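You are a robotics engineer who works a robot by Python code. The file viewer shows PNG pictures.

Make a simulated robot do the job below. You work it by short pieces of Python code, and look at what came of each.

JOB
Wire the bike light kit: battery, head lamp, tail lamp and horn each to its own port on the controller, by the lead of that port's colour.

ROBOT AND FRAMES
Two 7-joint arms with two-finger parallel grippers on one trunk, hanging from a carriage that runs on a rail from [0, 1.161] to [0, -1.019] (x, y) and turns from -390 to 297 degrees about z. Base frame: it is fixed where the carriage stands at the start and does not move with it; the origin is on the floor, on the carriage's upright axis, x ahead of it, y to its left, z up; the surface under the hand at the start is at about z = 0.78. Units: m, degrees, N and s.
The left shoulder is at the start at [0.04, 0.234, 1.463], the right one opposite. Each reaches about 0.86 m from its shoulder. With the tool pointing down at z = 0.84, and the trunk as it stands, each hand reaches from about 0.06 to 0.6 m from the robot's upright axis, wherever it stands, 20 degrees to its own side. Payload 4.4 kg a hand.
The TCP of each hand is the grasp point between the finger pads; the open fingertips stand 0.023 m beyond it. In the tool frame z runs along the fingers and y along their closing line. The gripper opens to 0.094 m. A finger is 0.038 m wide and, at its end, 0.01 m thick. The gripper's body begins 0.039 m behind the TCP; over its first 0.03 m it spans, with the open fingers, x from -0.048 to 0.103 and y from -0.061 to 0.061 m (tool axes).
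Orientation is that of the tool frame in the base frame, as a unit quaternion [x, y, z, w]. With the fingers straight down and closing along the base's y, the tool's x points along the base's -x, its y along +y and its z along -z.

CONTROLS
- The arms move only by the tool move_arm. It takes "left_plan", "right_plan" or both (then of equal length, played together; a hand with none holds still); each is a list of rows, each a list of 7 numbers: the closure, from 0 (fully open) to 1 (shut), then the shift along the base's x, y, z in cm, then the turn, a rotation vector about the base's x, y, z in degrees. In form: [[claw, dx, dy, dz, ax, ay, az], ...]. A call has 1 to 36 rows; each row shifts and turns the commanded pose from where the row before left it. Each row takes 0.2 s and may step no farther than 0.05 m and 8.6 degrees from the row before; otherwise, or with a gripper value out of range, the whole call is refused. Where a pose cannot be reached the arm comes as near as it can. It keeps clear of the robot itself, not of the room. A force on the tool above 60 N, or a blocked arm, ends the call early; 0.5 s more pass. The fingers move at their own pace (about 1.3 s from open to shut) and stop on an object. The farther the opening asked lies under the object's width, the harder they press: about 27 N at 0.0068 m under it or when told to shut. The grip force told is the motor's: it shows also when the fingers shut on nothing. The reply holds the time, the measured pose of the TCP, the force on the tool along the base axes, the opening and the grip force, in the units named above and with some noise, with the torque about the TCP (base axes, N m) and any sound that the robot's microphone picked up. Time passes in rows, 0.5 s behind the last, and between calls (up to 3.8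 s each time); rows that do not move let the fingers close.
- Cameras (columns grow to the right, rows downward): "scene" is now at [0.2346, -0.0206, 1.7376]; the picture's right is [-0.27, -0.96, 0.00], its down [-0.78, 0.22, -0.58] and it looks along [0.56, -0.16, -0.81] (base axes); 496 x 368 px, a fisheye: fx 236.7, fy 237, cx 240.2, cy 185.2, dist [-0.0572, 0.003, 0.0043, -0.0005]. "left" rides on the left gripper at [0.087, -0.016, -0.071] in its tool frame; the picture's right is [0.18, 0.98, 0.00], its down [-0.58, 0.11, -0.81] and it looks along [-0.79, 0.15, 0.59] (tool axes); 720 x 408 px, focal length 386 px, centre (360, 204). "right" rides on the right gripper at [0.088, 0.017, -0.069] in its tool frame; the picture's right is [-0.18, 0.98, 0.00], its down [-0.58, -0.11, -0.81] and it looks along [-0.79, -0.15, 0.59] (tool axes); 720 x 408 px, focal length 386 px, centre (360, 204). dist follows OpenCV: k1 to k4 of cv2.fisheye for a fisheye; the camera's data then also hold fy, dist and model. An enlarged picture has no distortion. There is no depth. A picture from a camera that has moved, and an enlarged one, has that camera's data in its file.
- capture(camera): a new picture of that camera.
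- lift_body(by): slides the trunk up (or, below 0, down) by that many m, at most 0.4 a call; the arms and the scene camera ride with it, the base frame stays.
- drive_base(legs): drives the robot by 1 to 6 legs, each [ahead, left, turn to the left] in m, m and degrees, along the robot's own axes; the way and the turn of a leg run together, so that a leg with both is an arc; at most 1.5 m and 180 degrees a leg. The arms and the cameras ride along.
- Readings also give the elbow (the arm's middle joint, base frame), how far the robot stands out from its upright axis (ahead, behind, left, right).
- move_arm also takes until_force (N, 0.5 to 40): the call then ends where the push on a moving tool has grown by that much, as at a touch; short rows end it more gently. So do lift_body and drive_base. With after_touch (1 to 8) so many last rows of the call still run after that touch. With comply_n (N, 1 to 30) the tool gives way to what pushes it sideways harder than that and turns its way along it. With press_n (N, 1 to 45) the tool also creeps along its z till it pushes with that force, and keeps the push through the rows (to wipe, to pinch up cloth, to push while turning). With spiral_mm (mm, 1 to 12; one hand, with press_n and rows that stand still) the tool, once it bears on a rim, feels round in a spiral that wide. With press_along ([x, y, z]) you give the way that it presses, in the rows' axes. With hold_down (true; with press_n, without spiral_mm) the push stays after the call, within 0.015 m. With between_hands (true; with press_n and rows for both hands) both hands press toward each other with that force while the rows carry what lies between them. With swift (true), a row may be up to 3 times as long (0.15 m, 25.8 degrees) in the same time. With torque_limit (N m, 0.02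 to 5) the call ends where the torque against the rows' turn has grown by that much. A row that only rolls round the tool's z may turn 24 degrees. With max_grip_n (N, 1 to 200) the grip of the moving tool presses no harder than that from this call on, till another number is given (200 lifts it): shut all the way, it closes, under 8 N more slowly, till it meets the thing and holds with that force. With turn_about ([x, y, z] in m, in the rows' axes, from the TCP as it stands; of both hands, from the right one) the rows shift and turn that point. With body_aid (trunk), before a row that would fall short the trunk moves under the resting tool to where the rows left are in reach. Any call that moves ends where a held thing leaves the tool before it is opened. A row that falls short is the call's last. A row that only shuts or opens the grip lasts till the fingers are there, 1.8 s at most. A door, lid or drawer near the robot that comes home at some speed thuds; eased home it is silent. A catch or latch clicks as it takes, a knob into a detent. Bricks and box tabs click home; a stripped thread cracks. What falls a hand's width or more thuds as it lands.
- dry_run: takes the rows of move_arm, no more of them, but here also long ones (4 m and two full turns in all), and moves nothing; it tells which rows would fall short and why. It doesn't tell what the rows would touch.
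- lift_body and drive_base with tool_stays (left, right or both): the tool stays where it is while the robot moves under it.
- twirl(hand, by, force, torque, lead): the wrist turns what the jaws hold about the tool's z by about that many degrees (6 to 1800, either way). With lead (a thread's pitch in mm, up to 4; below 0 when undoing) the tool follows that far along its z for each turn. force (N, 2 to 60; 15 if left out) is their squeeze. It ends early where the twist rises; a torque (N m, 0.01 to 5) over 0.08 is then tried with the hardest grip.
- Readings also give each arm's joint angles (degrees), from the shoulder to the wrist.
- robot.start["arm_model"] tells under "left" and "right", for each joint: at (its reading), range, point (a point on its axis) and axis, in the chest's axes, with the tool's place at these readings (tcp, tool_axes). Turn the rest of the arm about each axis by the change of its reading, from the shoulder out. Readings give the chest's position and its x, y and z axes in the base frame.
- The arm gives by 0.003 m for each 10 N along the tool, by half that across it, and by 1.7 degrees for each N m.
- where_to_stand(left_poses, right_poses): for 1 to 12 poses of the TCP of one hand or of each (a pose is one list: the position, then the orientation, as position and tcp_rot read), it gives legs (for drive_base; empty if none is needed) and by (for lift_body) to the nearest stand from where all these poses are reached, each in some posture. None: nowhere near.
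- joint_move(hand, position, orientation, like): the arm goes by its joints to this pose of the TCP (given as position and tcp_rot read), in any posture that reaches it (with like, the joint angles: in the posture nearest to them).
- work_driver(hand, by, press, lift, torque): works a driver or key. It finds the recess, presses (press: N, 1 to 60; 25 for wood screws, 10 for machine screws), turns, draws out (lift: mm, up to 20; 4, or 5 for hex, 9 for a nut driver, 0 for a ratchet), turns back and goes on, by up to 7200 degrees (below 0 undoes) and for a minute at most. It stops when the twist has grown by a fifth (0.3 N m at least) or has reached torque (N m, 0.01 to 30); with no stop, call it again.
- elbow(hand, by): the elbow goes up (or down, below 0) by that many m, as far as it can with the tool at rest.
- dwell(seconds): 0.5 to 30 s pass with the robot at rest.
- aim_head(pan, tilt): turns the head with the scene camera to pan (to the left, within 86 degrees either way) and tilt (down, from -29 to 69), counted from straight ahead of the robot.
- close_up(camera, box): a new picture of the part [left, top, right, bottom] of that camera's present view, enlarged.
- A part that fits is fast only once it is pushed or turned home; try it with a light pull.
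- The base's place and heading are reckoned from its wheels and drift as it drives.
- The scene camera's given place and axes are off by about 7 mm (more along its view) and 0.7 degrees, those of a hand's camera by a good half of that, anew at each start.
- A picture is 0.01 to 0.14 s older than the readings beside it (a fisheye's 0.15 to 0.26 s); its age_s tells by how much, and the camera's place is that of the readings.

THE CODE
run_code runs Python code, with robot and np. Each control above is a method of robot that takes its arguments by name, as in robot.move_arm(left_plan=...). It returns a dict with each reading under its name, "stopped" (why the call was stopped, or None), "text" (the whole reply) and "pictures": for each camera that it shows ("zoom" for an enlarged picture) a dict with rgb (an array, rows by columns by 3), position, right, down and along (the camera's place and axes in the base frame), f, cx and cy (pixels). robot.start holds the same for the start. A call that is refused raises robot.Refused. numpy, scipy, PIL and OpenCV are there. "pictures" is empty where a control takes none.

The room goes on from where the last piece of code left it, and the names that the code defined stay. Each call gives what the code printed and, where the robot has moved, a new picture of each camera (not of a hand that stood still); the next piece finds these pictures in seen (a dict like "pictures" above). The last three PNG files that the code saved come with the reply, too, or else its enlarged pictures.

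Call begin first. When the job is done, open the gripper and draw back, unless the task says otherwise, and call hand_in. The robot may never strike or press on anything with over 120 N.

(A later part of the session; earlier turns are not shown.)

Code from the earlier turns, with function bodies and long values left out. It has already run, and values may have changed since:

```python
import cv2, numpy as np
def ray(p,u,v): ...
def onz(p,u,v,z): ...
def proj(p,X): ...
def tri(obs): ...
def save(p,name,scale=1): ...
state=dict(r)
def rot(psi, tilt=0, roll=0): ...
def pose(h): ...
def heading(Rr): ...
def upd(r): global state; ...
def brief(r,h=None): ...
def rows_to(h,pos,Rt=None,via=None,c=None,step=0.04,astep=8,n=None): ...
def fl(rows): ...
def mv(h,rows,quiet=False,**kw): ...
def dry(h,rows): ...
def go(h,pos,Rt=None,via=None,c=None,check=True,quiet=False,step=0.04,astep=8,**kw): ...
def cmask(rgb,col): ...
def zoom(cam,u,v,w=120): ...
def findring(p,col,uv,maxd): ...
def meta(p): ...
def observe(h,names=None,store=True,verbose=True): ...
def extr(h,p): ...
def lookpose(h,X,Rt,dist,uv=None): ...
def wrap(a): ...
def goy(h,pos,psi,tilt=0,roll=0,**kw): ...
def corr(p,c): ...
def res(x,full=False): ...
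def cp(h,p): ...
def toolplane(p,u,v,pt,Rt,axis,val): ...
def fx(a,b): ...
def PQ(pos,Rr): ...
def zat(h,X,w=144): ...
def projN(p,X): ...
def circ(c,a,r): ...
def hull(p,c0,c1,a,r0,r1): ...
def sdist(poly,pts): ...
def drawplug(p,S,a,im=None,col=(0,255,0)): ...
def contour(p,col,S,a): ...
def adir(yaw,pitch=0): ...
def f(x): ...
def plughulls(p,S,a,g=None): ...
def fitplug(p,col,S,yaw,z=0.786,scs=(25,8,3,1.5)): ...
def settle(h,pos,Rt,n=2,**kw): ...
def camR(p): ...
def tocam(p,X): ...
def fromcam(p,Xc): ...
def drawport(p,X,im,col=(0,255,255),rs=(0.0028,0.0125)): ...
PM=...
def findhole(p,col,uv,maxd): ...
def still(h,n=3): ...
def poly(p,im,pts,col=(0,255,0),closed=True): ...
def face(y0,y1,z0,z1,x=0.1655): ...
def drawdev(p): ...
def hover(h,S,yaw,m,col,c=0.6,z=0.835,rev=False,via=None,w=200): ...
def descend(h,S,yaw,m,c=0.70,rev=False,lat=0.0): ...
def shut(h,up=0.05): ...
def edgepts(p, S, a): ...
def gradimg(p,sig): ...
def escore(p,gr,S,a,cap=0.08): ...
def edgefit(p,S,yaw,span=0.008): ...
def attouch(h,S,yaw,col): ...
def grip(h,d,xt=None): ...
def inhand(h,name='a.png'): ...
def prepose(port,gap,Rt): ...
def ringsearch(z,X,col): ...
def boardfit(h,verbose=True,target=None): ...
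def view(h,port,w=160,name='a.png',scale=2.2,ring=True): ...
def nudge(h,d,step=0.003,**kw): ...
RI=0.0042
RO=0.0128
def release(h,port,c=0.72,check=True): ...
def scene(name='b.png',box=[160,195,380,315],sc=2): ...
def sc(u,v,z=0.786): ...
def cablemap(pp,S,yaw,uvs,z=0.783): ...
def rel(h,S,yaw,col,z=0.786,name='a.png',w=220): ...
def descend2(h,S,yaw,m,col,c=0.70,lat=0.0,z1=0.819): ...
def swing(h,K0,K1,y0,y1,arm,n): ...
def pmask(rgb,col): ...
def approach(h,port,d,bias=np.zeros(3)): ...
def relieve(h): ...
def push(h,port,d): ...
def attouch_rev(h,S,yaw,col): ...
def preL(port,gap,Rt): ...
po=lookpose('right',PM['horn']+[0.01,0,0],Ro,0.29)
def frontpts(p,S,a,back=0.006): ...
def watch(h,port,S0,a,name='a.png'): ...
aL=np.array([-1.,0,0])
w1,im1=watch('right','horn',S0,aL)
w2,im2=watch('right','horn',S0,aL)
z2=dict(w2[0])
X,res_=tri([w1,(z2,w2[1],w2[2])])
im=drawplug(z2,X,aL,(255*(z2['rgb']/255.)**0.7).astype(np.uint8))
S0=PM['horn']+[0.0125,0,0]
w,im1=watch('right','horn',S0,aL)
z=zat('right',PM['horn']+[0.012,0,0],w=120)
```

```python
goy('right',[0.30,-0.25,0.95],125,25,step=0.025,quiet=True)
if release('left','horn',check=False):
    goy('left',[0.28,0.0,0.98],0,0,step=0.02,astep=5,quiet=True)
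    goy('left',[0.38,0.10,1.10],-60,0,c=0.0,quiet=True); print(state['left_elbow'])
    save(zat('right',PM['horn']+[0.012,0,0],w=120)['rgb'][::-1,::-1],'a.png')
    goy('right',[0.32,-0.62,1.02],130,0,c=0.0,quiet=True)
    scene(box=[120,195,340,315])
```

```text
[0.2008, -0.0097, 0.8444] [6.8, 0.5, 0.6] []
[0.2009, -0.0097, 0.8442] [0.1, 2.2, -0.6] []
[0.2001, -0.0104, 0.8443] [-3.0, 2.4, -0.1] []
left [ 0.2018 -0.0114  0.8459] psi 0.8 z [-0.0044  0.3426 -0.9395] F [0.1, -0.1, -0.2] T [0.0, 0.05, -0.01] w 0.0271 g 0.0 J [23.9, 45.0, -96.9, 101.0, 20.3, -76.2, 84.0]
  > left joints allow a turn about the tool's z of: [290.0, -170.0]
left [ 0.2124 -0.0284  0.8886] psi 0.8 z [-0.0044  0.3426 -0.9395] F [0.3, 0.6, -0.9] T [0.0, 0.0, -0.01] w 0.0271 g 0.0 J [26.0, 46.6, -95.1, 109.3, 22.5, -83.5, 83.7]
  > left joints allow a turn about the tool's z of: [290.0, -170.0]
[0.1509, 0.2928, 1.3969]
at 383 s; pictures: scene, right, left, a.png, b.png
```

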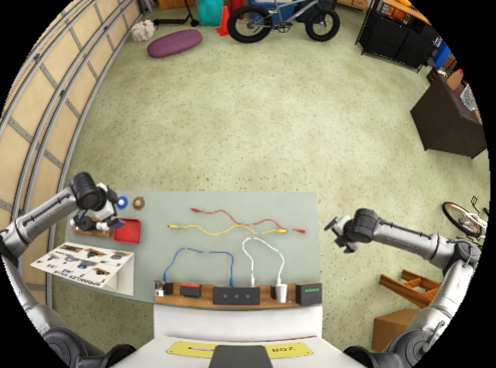

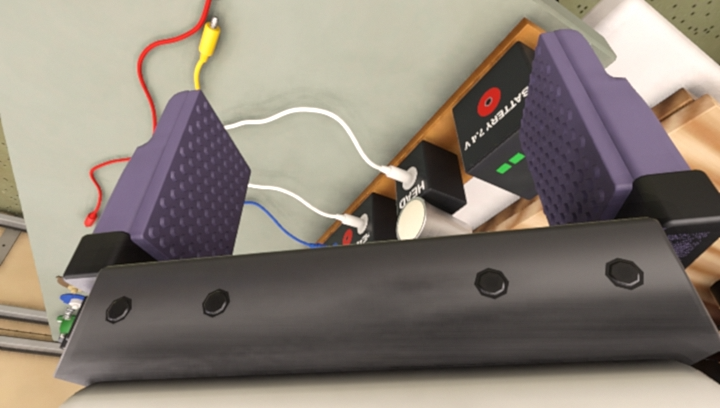

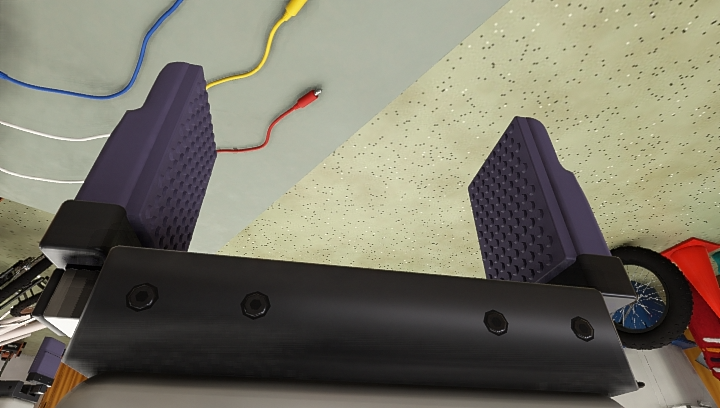

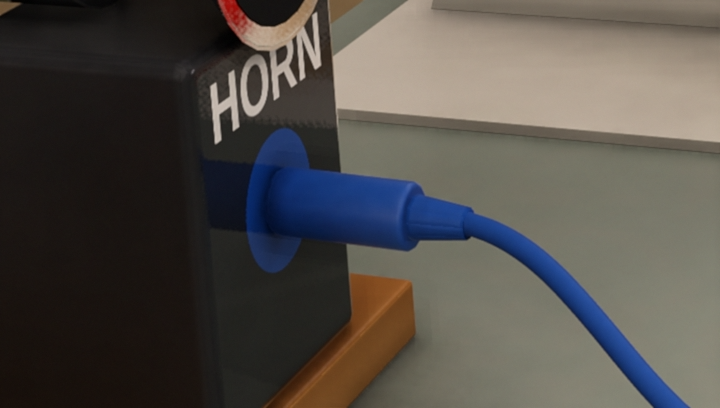

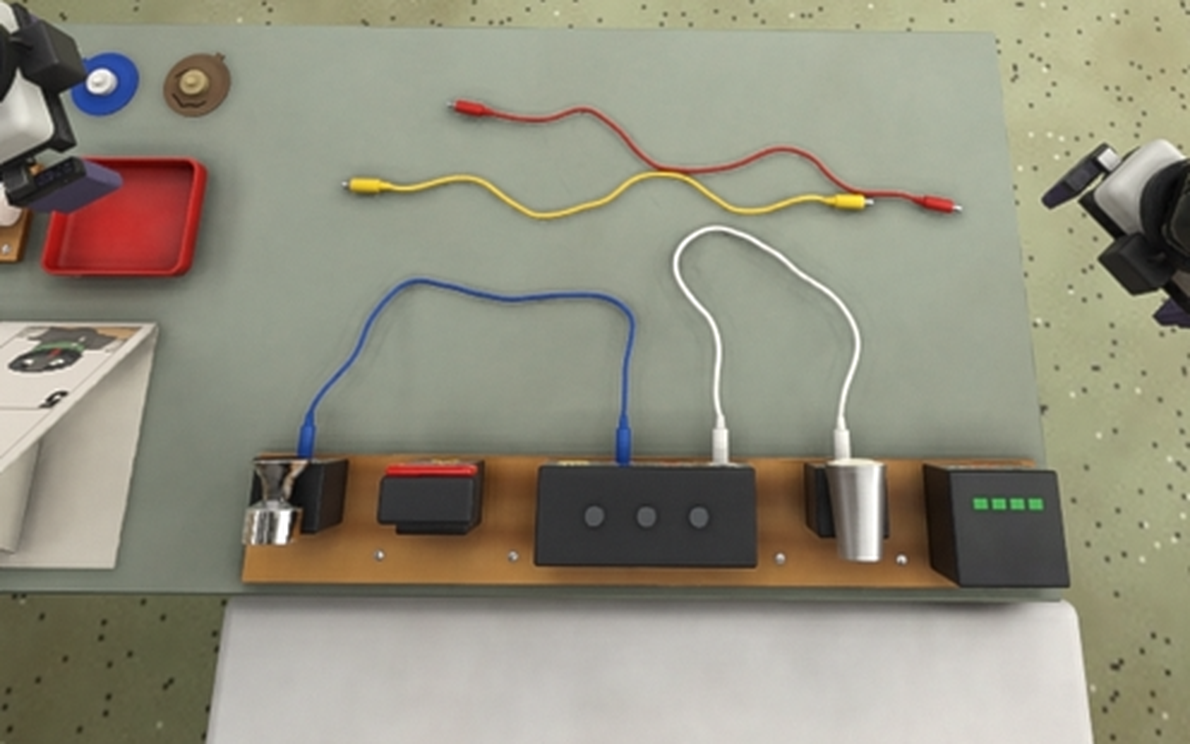

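```python
a,b=sc(864,202),sc(836,202); S=a; yaw=np.degrees(np.arctan2(*(a-b)[[1,0]]))%360; print(S,yaw)
goy('right',[0.36,-0.47,0.95],190,0,c=0.6,quiet=True)
try:
    S,yaw=hover('right',S,yaw,0.022,'yellow',c=0.55,z=0.845,w=260)
except RuntimeError: pass
```

```text
[ 0.3833 -0.481   0.786 ] 269.8510313089414
right [ 0.3832 -0.4398  0.8453] psi -90.7 z [ 0.0099  0.007  -0.9999] F [-0.9, -0.3, -0.2] T [0.0, 0.02, -0.04] w 0.0426 g 0.1 J [67.1, 12.6, -146.1, 80.1, 61.1, -29.9, -172.4]
  > right joints allow a turn about the tool's z of: [360.0, 0.0]
plug [ 0.3864 -0.4811  0.786 ] 268.58536231746706
at 388 s; pictures: scene, right, a.png
```

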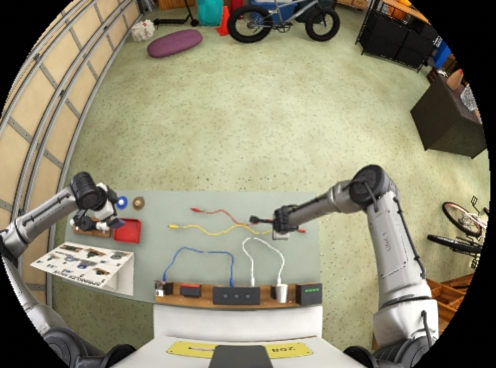

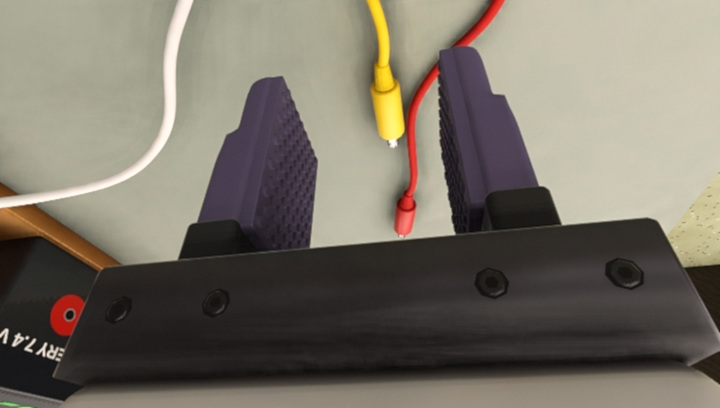

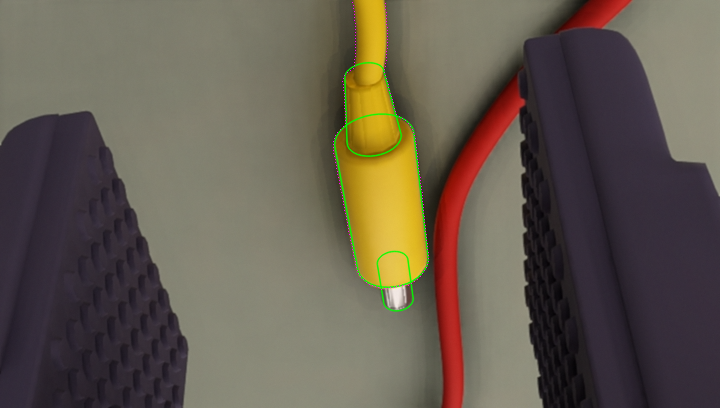

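```python
pp=cp('right',seen['right'])
print('yellow',np.array([onz(pp,*uv,0.783)[:2] for uv in [(384,62),(384,40),(378,15),(373,0)]]))
print('white',np.array([onz(pp,*uv,0.785)[:2] for uv in [(186,0),(172,50),(168,120),(150,160)]]))
print('red',np.array([onz(pp,*uv,0.783)[:2] for uv in [(499,0),(478,28),(460,43),(430,78),(412,115),(412,150)]]))
print('scene white',np.array([sc(*uv,0.785)[:2] for uv in [(715,228),(750,240),(785,260),(820,285),(848,312)]]))
print('scene yellow',np.array([sc(*uv,0.783)[:2] for uv in [(720,198),(745,211),(775,206),(805,198),(830,201)]]))
```

```text
yellow [[ 0.3881 -0.4469]
 [ 0.3895 -0.4376]
 [ 0.3888 -0.4276]
 [ 0.388  -0.422 ]]
white [[ 0.3247 -0.4079]
 [ 0.309  -0.4239]
 [ 0.2871 -0.4548]
 [ 0.2627 -0.4765]]
red [[ 0.4315 -0.431 ]
 [ 0.4246 -0.44  ]
 [ 0.4181 -0.4448]
 [ 0.4058 -0.4582]
 [ 0.3965 -0.4764]
 [ 0.3944 -0.4989]]
scene white [[ 0.3599 -0.342 ]
 [ 0.349  -0.3739]
 [ 0.331  -0.4052]
 [ 0.3089 -0.4358]
 [ 0.2854 -0.4595]]
scene yellow [[ 0.3879 -0.3474]
 [ 0.3758 -0.3703]
 [ 0.3803 -0.3984]
 [ 0.3877 -0.4268]
 [ 0.3848 -0.45  ]]
at 388 s; pictures: none, as the robot has not moved
```

```python
descend('right',np.array([0.3875,-0.421,0.783]),264,-0.019,c=0.76)
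if state['right_position'][2]<0.8047:
    shut('right',0.03)
    p0,_=pose('right')
    mv('right',[[1,0,0,0.2,0,0,0]],quiet=True)
    goy('right',p0+[-0.016,0.0,0.002],246,step=0.003,astep=3)
    mv('right',[[1,0,0,-0.15,0,0,0],[0.76,0,0,0,0,0,0],[0.76,0,0,0,0,0,0]],quiet=True)
    mv('right',[[0.76,0,0,1.2,0,0,0]]*3)
```

```text
DRY: right hand would fall short: row 1 (row 1: joint 3, 7 at its end (1 is at the shoulder); short by 0.009 m and 0.0 degrees; another posture of the arm reaches the last pose; with body_aid the robot looks for a place from which the rows are in reach)
Traceback (most recent call last):
  File "code94", line 2, in <module>
    descend('right',np.array([0.3875,-0.421,0.783]),264,-0.019,c=0.76)
    ~~~~~~~^^^^^^^^^^^^^^^^^^^^^^^^^^^^^^^^^^^^^^^^^^^^^^^^^^^^^^^^^^^
  File "code47", line 6, in descend
    goy(h,[T[0],T[1],0.809],psi,0,c=c,step=0.01,quiet=True)
    ~~~^^^^^^^^^^^^^^^^^^^^^^^^^^^^^^^^^^^^^^^^^^^^^^^^^^^^
  File "code13", line 17, in goy
    return go(h,pos,rot(psi,tilt,roll),via=wrap(psi-heading(pose(h)[1])),**kw)
  File "code11", line 9, in go
    print('DRY:',d['text']); raise RuntimeError('not in reach')
                             ^^^^^^^^^^^^^^^^^^^^^^^^^^^^^^^^^^
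RuntimeError: not in reach
at 389 s; pictures: scene, right
```

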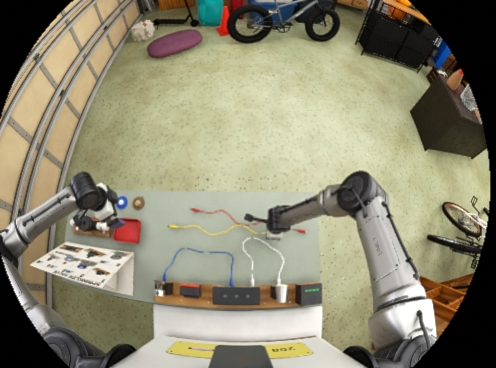

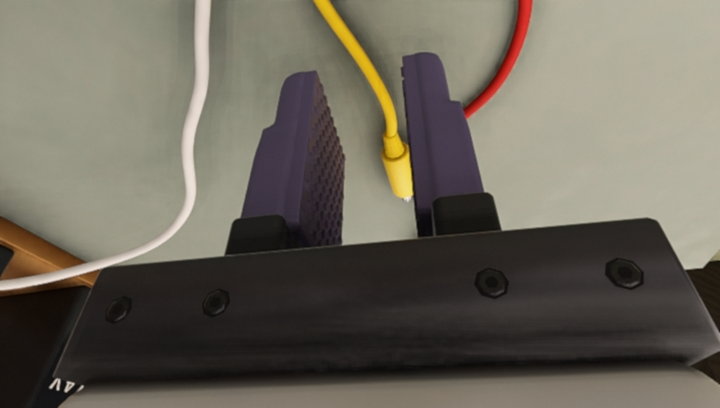

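```python
pp=cp('right',seen['right'])
pts=np.array([onz(pp,*uv,0.783) for uv in [(391,128),(388,105),(375,78),(352,45),(322,3)]]); print(pts)
p0,_=pose('right')
mv('right',[[0.76,0,0,1.5,0,0,0]]*4,quiet=True)
go('right',[0.388,-0.421,0.88],rot(80),via=-184)
c_=np.array([0.3875,-0.422,0.783])
descend('right',c_,80,-0.019,c=0.74)
```

```text
[[ 0.3877 -0.4463  0.783 ]
 [ 0.3892 -0.4347  0.783 ]
 [ 0.3875 -0.4218  0.783 ]
 [ 0.3835 -0.4075  0.783 ]
 [ 0.379  -0.3921  0.783 ]]
right [ 0.3881 -0.4206  0.8797] psi 79.9 z [-0.001   0.0044 -1.    ] F [-0.5, 0.6, -0.1] T [0.01, -0.01, -0.03] w 0.0224 g 0.1 J [40.4, 28.2, -91.5, 85.4, 45.2, -64.4, -11.8]
  > right joints allow a turn about the tool's z of: [240.0, -190.0]
right [ 0.387  -0.4226  0.8032] psi 80.0 z [-0.0005 -0.0056 -1.    ] F [-0.6, -0.6, 0.3] T [0.02, 0.02, -0.02] w 0.0249 g 0.1 J [35.8, 21.0, -91.8, 67.2, 44.8, -54.9, -18.1]
STOPPED stopped in row 9 (right hand): the force on the tool changed by as much as was asked; the commanded pose now lies on the row's line, as far along as the tool got
  > right joints allow a turn about the tool's z of: [240.0, -180.0]
  > stopped in row 9 (right hand): the force on the tool changed by as much as was asked; the commanded pose now lies on the row's line, as far along as the tool got
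at 400 s; pictures: scene, right
```

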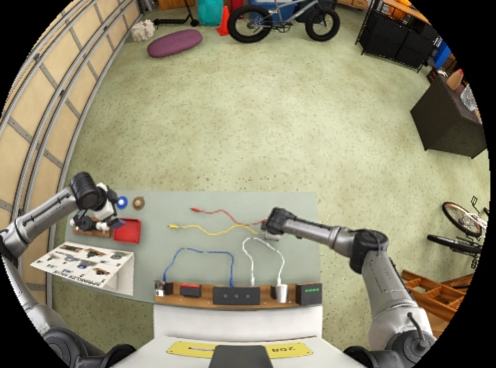

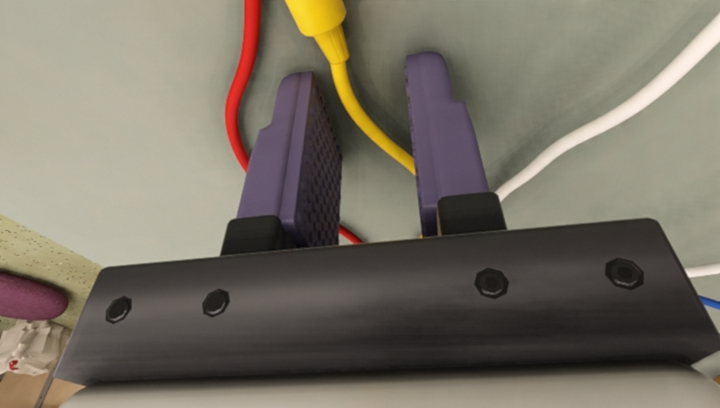

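```python
shut('right',0.03)
p0,_=pose('right')
mv('right',[[1,0,0,0.2,0,0,0]],quiet=True)
goy('right',p0+[-0.015,0.0,0.002],66,step=0.003,astep=3)
mv('right',[[1,0,0,-0.15,0,0,0],[0.76,0,0,0,0,0,0],[0.76,0,0,0,0,0,0]],quiet=True)
mv('right',[[0.76,0,0,1.5,0,0,0]]*4,quiet=True)
go('right',[0.39,-0.45,0.90],rot(225),via=159,c=0.4)
```

```text
right [ 0.3888 -0.4207  0.8021] psi 80.2 z [-0.0005 -0.0056 -1.    ] F [-0.6, 0.6, 1.0] T [-0.02, 0.0, 0.0] w 0.0035 g 26.7 J [35.8, 20.8, -91.7, 66.9, 44.9, -54.9, -18.2]
  > right joints allow a turn about the tool's z of: [240.0, -180.0]
right [ 0.373  -0.4215  0.8033] psi 65.9 z [ 0.0039 -0.0023 -1.    ] F [-0.2, 0.9, -0.3] T [-0.01, -0.03, 0.04] w 0.0035 g 26.8 J [32.6, 22.3, -88.0, 70.2, 40.8, -56.7, -3.7]
  > right joints allow a turn about the tool's z of: [230.0, -200.0]
right [ 0.3911 -0.4486  0.9007] psi -135.0 z [ 0.0052 -0.0022 -1.    ] F [0.0, -0.1, -0.4] T [0.03, 0.01, 0.0] w 0.0566 g 0.0 J [64.4, 26.0, -126.4, 90.0, 57.2, -46.6, -139.8]
  > right joints allow a turn about the tool's z of: [360.0, -40.0]
at 410 s; pictures: scene, right
```

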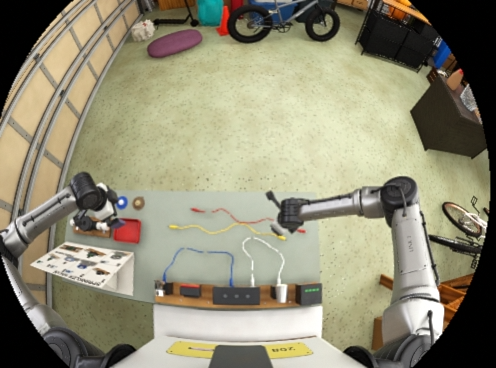

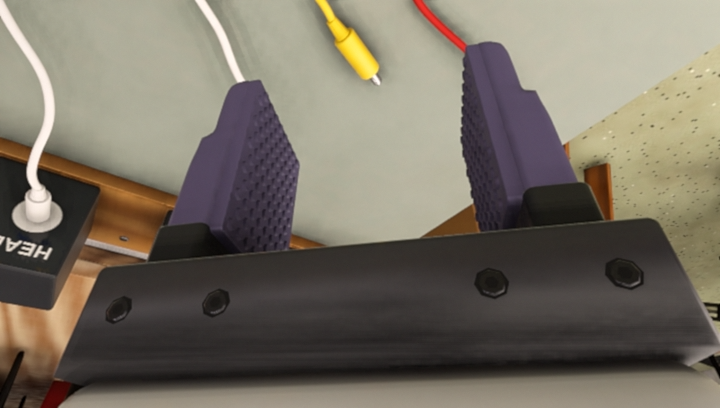

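```python
pp=cp('right',seen['right'])
a,b=onz(pp,370,73,0.786),onz(pp,345,38,0.786); S=a; yaw=np.degrees(np.arctan2(*(a-b)[[1,0]]))%360; print(S,yaw)
S,yaw=hover('right',S,yaw,0.018,'yellow',c=0.6,z=0.84,w=240)
S,yaw=descend2('right',S,yaw,0.009,'yellow',c=0.72)
S2,y2,d=attouch('right',S,yaw,'yellow')
```

```text
[ 0.3526 -0.4783  0.786 ] 247.06309156498804
right [ 0.3673 -0.4435  0.8389] psi -113.0 z [-0.0039 -0.005  -1.    ] F [0.5, -0.3, -0.2] T [0.01, -0.01, 0.0] w 0.0373 g 0.0 J [59.8, 19.8, -132.6, 80.7, 56.2, -39.1, -158.2]
  > right joints allow a turn about the tool's z of: [360.0, -20.0]
plug [ 0.3538 -0.4784  0.786 ] 248.66962327876573
shoulder in tool x -30.5, lateral -0.4, below 17.1, yaw off 0.6
right [ 0.3612 -0.4559  0.8043] psi -111.2 z [ 0.0038  0.005  -1.    ] F [0.7, -0.3, -0.6] T [-0.01, 0.01, 0.01] w 0.0264 g 0.5 J [55.6, 18.4, -133.6, 73.4, 56.1, -34.4, -161.9]
STOPPED stopped in row 9 (right hand): the force on the tool changed by as much as was asked; the commanded pose now lies on the row's line, as far along as the tool got
  > right joints allow a turn about the tool's z of: [360.0, -20.0]
  > stopped in row 9 (right hand): the force on the tool changed by as much as was asked; the commanded pose now lies on the row's line, as far along as the tool got
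z 0.7862266399793272 shoulder in tool x -26.4, lateral 0.1, yaw off -0.1
at 416 s; pictures: scene, right, b.png, a.png
```

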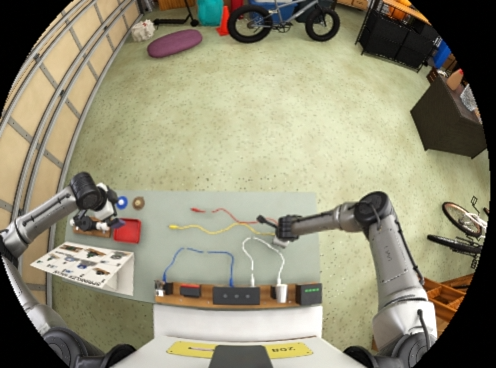

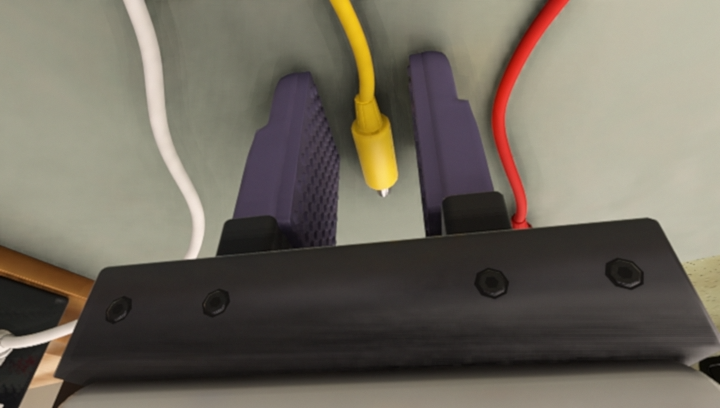

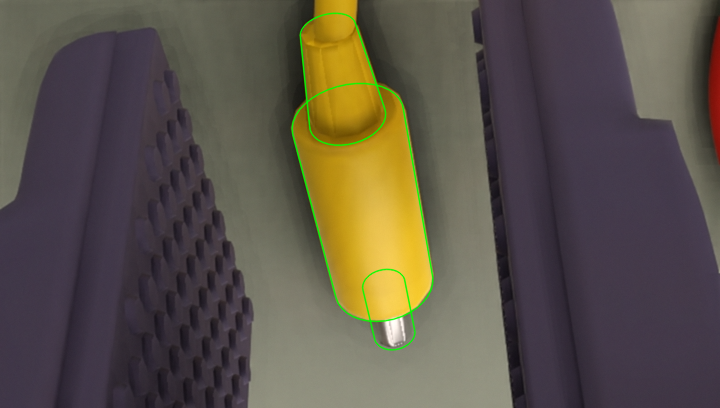

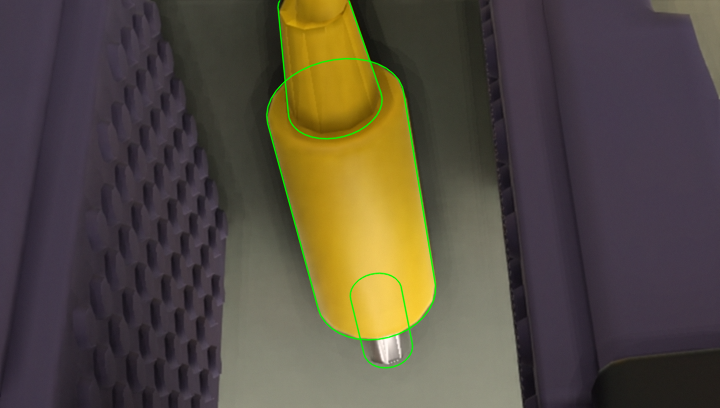

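```python
grip('right',d,xt=-0.0275)
mv('right',[[1,-0.1,0,1.0,0,0,0]]*8,quiet=True)
goy('right',[0.30,-0.36,0.93],225,step=0.015,astep=5,quiet=True)
goy('right',[0.25,-0.224,0.92],180,step=0.015,astep=5,quiet=True)
go('right',prepose('cY',0.03,rot(180)),rot(180),step=0.012,quiet=True)
go('right',prepose('cY',0.012,rot(180)),rot(180),step=0.006)
mv('right',still('right'),quiet=True)
d=view('right','cY',w=200)
scene(box=[120,195,340,315])
```

```text
right [ 0.3621 -0.4533  0.8036] psi -110.6 z [ 0.0033  0.0023 -1.    ] F [0.3, -0.3, -0.3] T [0.04, 0.01, 0.0] w 0.0105 g 26.8 J [55.6, 18.3, -133.7, 73.3, 56.2, -34.4, -162.2]
  > right joints allow a turn about the tool's z of: [360.0, -20.0]
right [ 0.2139 -0.2234  0.845 ] psi -180.0 z [ 0.    -0.002 -1.   ] F [-0.1, 0.2, -0.2] T [-0.01, 0.0, 0.0] w 0.0105 g 26.8 J [36.4, 1.9, -112.4, 79.9, 35.7, -67.2, -78.9]
  > right joints allow a turn about the tool's z of: [240.0, -120.0]
ring found at [ 0.   -0.2   0.05] score 75.6
['tail', 'cR', 'cY'] shift [-0.3  0.2  0.2] rot [-0.12  0.01 -0.19] res [ 0.2  0.2  0.1 -0.2 -0.6 -0.1]
port-tip mm [-12.9801  -0.6753   1.2376] axis [-1.     -0.0007  0.0077]
at 428 s; pictures: scene, right, a.png, b.png
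```

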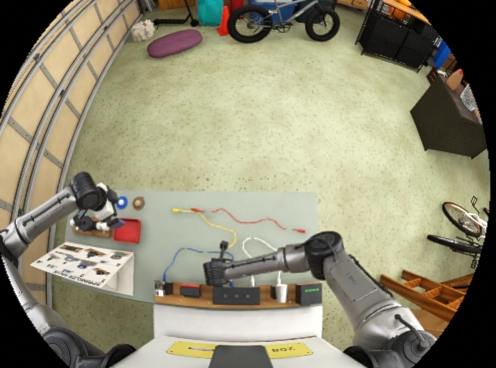

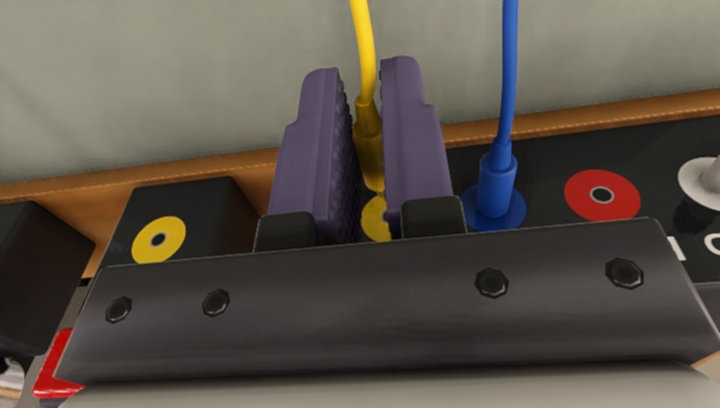

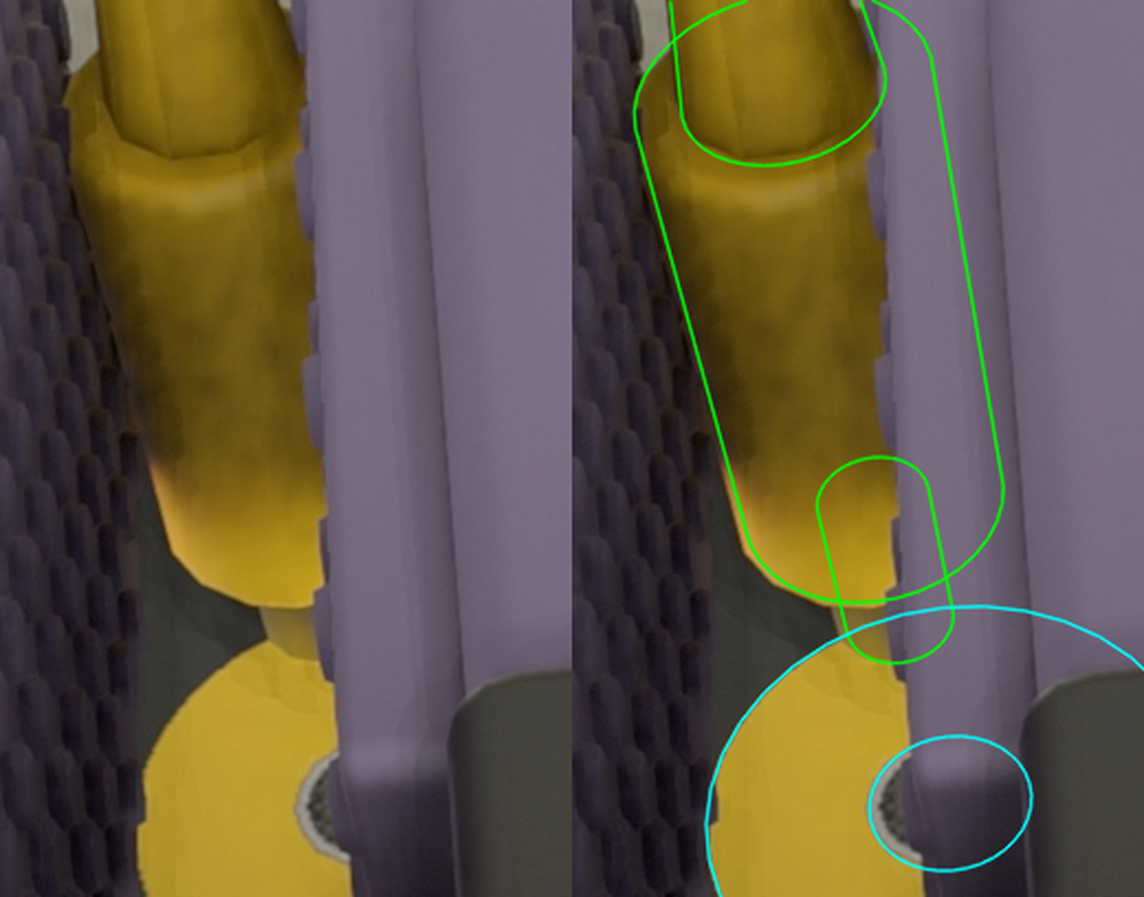

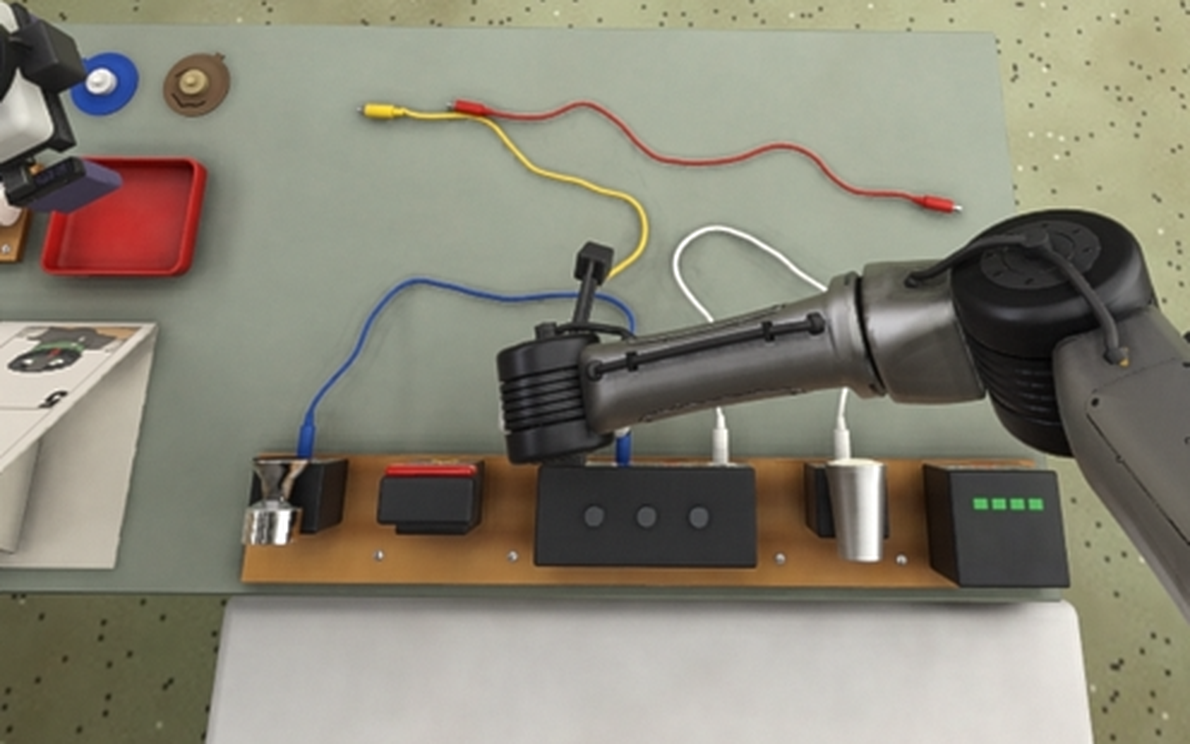

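```python
d=approach('right','cY',d,bias=np.array([0,0.0002,-0.0005]))
```

```text
ring found at [ 0.   -0.15  0.1 ] score 47.0
['tail', 'cR', 'cY'] shift [-0.5 -0.1  0.4] rot [-0.05  0.01 -0.11] res [ 0.1  0.2  0.1 -0.  -0.5 -0.3]
port-tip mm [-4.0076 -0.5307 -0.1881] axis [-1.     -0.0013  0.0074]
ring found at [ 0.  -0.2  0.1] score 50.0
['tail', 'cR', 'cY'] shift [-0.8 -0.7  1.1] rot [-0.06  0.03 -0.13] res [ 0.1  0.2  0.1 -0.1 -0.6 -0.3]
port-tip mm [-3.981   0.4831  0.891 ] axis [-1.     -0.0017  0.0066]
ring found at [ 0.   -0.2   0.15] score 50.7
['tail', 'cR', 'cY'] shift [-0.9 -0.2  2. ] rot [-0.06  0.04 -0.14] res [ 0.2  0.2  0.1 -0.  -0.6 -0.5]
port-tip mm [-3.8993 -0.4643  0.9875] axis [-1.     -0.0005  0.0061]
right [ 0.1994 -0.2231  0.845 ] psi 179.9 z [ 0.002 -0.    -1.   ] F [-0.3, -0.3, -2.5] T [-0.02, -0.08, -0.02] w 0.0105 g 27.1 J [35.4, 2.1, -113.1, 81.4, 34.1, -68.2, -77.0]
  > right joints allow a turn about the tool's z of: [240.0, -120.0]
ring found at [ 0.   -0.15  0.1 ] score 36.7
['tail', 'cR', 'cY'] shift [-1.1 -0.5  0.9] rot [-0.05  0.03 -0.1 ] res [ 0.1  0.2  0.1 -0.  -0.4 -0.3]
port-tip mm [ 2.5201 -0.1828  1.0799] axis [-1.     -0.0014  0.0034]
at 437 s; pictures: scene, right, b.png, a.png
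```

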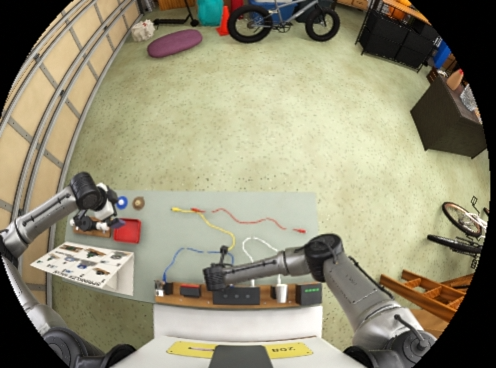

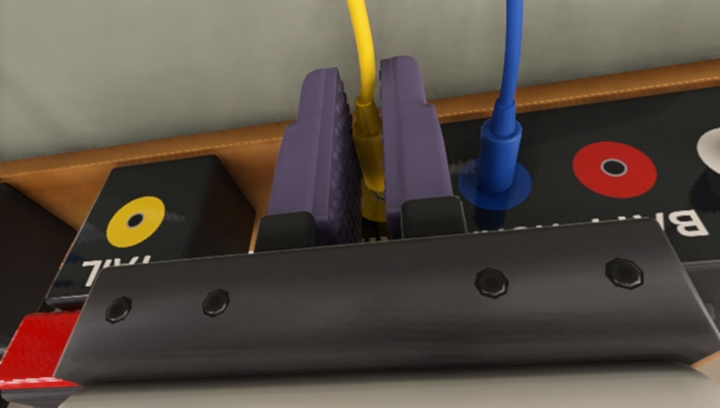

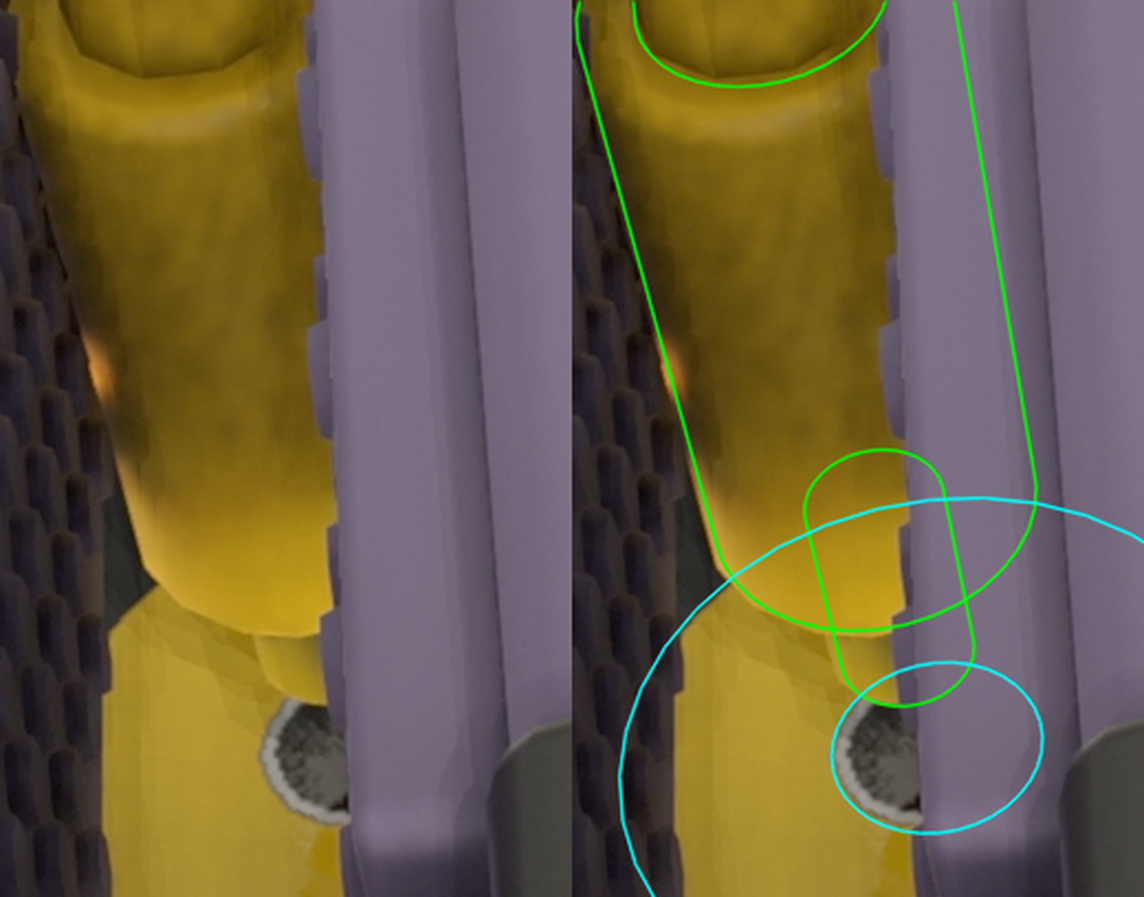

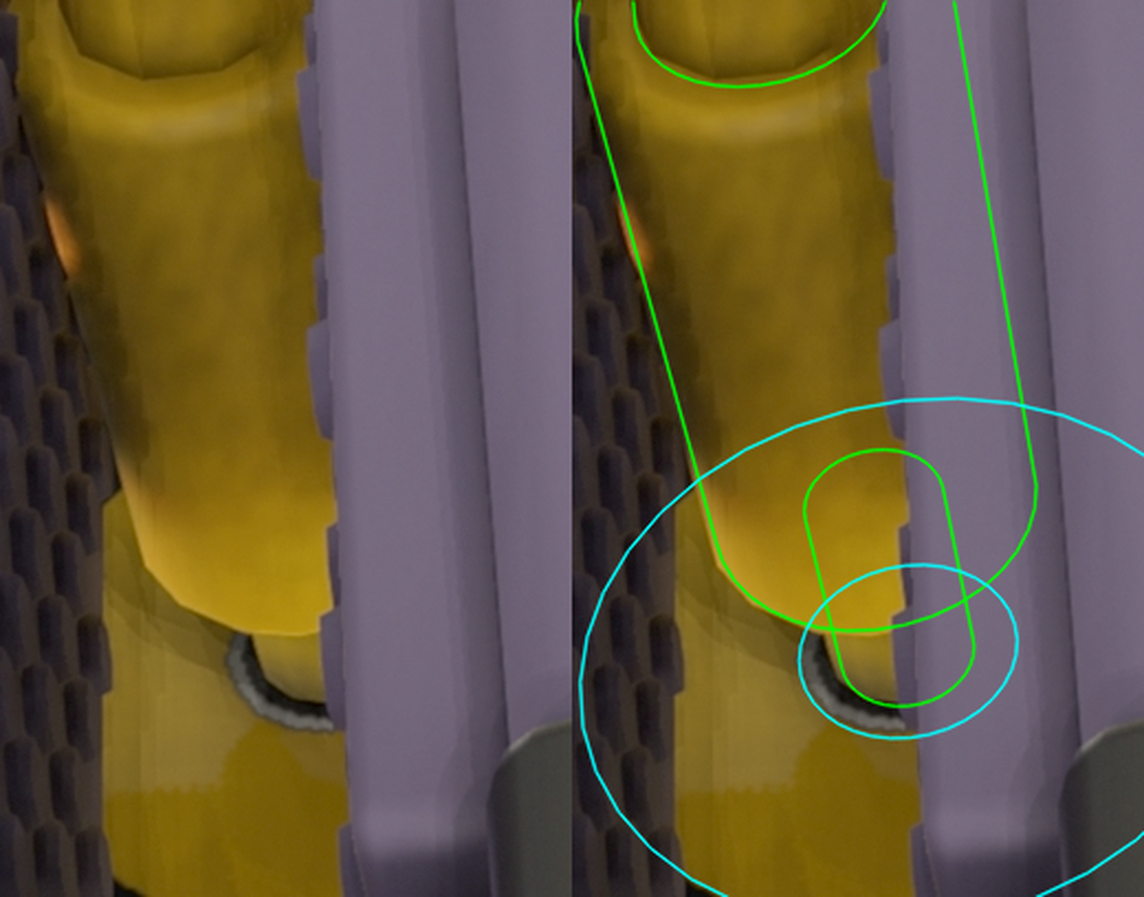

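```python
relieve('right')
r,d=push('right','cY',d)
```

```text
right [ 0.1995 -0.2231  0.8448] psi -180.0 z [ 0.     0.002 -1.   ] F [0.0, 0.0, 0.1] T [0.0, -0.01, 0.06] w 0.0105 g 26.7 J [35.4, 2.1, -113.0, 81.3, 34.2, -68.1, -77.2]
  > right joints allow a turn about the tool's z of: [240.0, -120.0]
right [ 0.1982 -0.2246  0.8454] psi -180.0 z [ 0.002  0.    -1.   ] F [2.4, 0.3, -0.4] T [0.01, -0.07, 0.0] w 0.0105 g 27.1 J [35.3, 2.1, -113.1, 81.5, 34.0, -68.2, -76.9]
  > right joints allow a turn about the tool's z of: [240.0, -120.0]
right [ 0.1903 -0.2248  0.8452] psi -180.0 z [ 0.014   0.     -0.9999] F [12.8, 0.2, -3.0] T [0.0, -0.24, 0.03] w 0.0105 g 27.4 J [34.5, 2.1, -113.6, 82.4, 32.2, -69.1, -75.3]
  > right joints allow a turn about the tool's z of: [240.0, -120.0]
  > heard: snap
ring found at [ 0.  -0.3  0.3] score 20.0
['tail', 'cR', 'cY'] shift [-0.9  0.3  2. ] rot [-0.05  0.04 -0.22] res [ 0.2  0.4  0.2  0.  -0.9 -0.9]
port-tip mm [10.8043 -0.2661  1.2643] axis [-1.      0.0025 -0.0091]
at 446 s; pictures: scene, right, a.png
```

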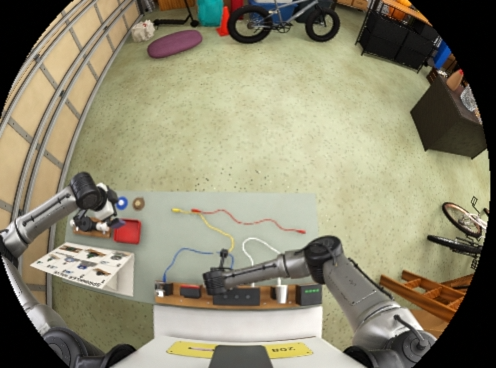

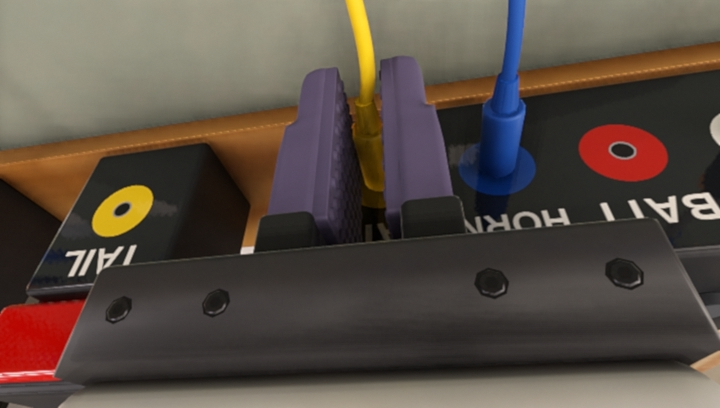

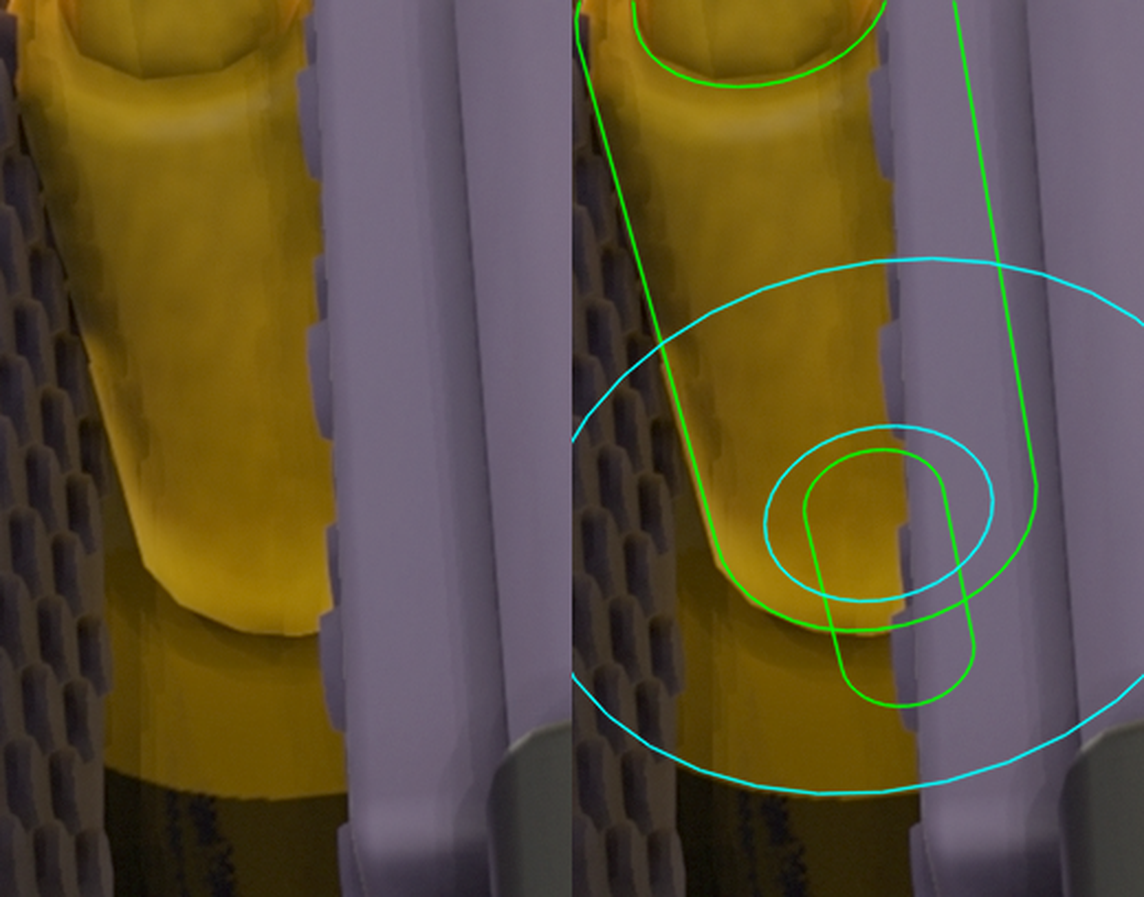

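```python
if release('right','cY',c=0.74,check=False):
    goy('right',[0.28,-0.33,0.95],140,10,c=0.0,quiet=True)
    goy('right',[0.32,-0.55,1.0],130,0,c=0.0,quiet=True)
    scene(box=[120,195,340,315])
```

```text
[0.1903, -0.2248, 0.8451] [7.0, -0.3, -2.0] []
[0.1905, -0.2247, 0.8448] [1.7, -1.7, -0.3] []
[0.1905, -0.2247, 0.8447] [-1.4, -0.1, -0.3] []
[0.191, -0.2234, 0.8441] [-5.2, -0.4, -0.3] []
right [ 0.1909 -0.2233  0.8446] psi 179.9 z [ 0.  0. -1.] F [0.0, 0.5, 0.3] T [-0.03, 0.0, 0.03] w 0.0247 g 0.0 J [34.8, 2.1, -113.3, 82.1, 33.3, -68.7, -76.2]
  > right joints allow a turn about the tool's z of: [240.0, -120.0]
right [ 0.2025 -0.2227  0.8936] psi 180.0 z [ 0.002 -0.002 -1.   ] F [0.5, 0.8, 0.2] T [0.0, 0.03, 0.0] w 0.0247 g 0.0 J [38.7, 4.0, -111.3, 91.3, 35.6, -74.9, -74.7]
  > right joints allow a turn about the tool's z of: [240.0, -120.0]
at 459 s; pictures: scene, right, b.png
```

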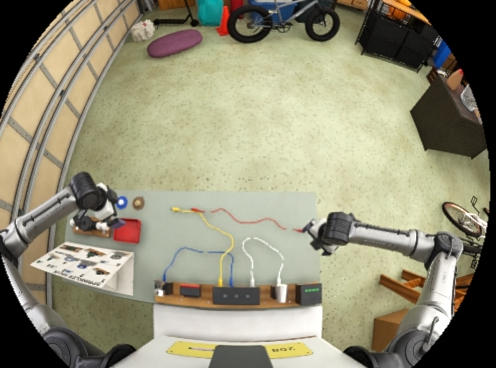

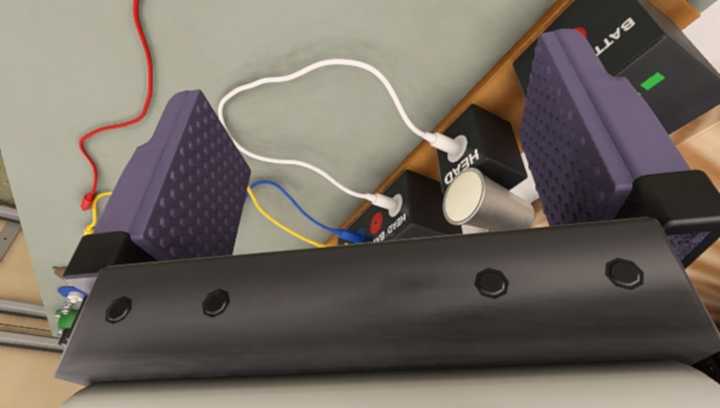

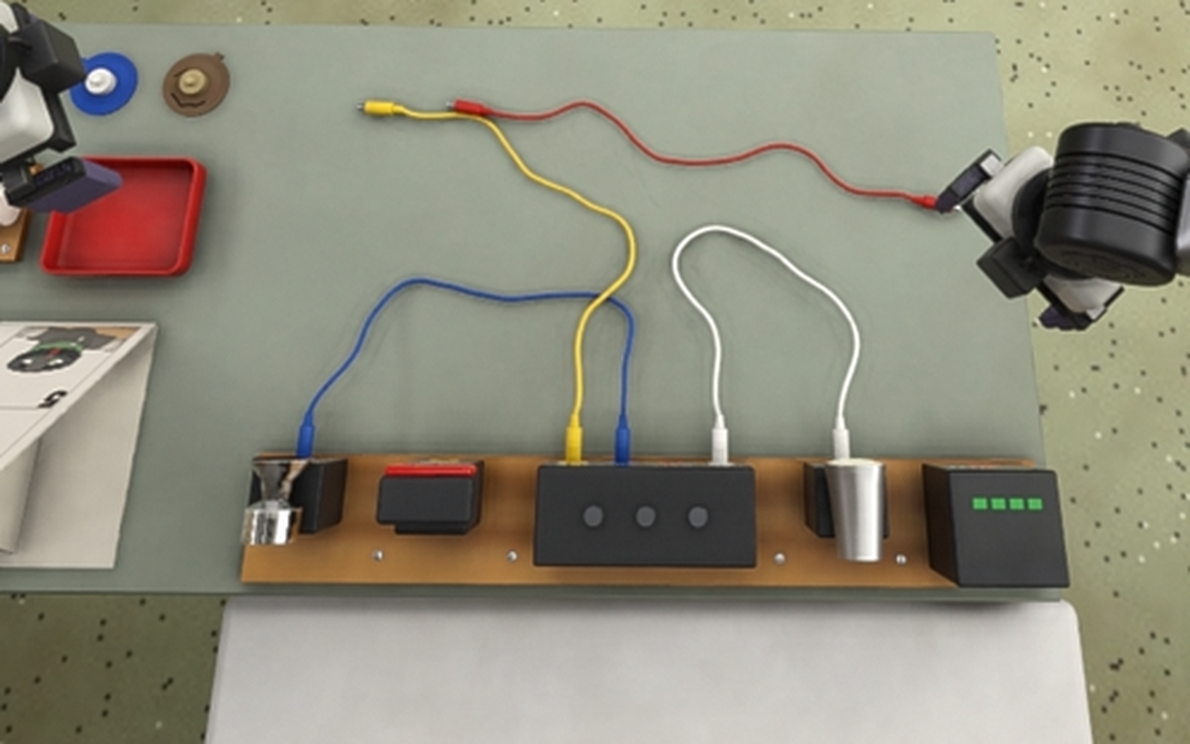

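```python
a,b=sc(365,107),sc(393,108); S=a; yaw=np.degrees(np.arctan2(*(a-b)[[1,0]])); print(S,yaw)
goy('left',[0.46,0.0,0.98],-90,0,c=0.6,quiet=True)
T=S-adir(yaw)*0.018
goy('left',[T[0],T[1],0.85],yaw-180,-20,c=0.6); print(state['left_elbow'])
zz=zat('left',S-adir(yaw)*0.013,w=220)
S,yaw,im=fitplug(zz,'yellow',S,yaw); S,yaw,im=edgefit(zz,S,yaw,span=0.002); print(S,yaw); save(im,'b.png')
```

```text
[ 0.4752 -0.0071  0.786 ] 87.75268512873475
left [ 0.4766 -0.0248  0.8514] psi -92.1 z [ 0.0092  0.3426 -0.9394] F [-0.2, -0.2, -0.5] T [0.01, -0.01, -0.02] w 0.0375 g 0.0 J [47.4, 26.4, -98.9, 61.5, 48.7, -64.9, -35.6]
  > left joints allow a turn about the tool's z of: [150.0, -260.0]
[0.293, 0.0771, 1.2281]
[ 0.4726 -0.0118  0.786 ] 86.91551624456432
at 461 s; pictures: scene, left, b.png
```

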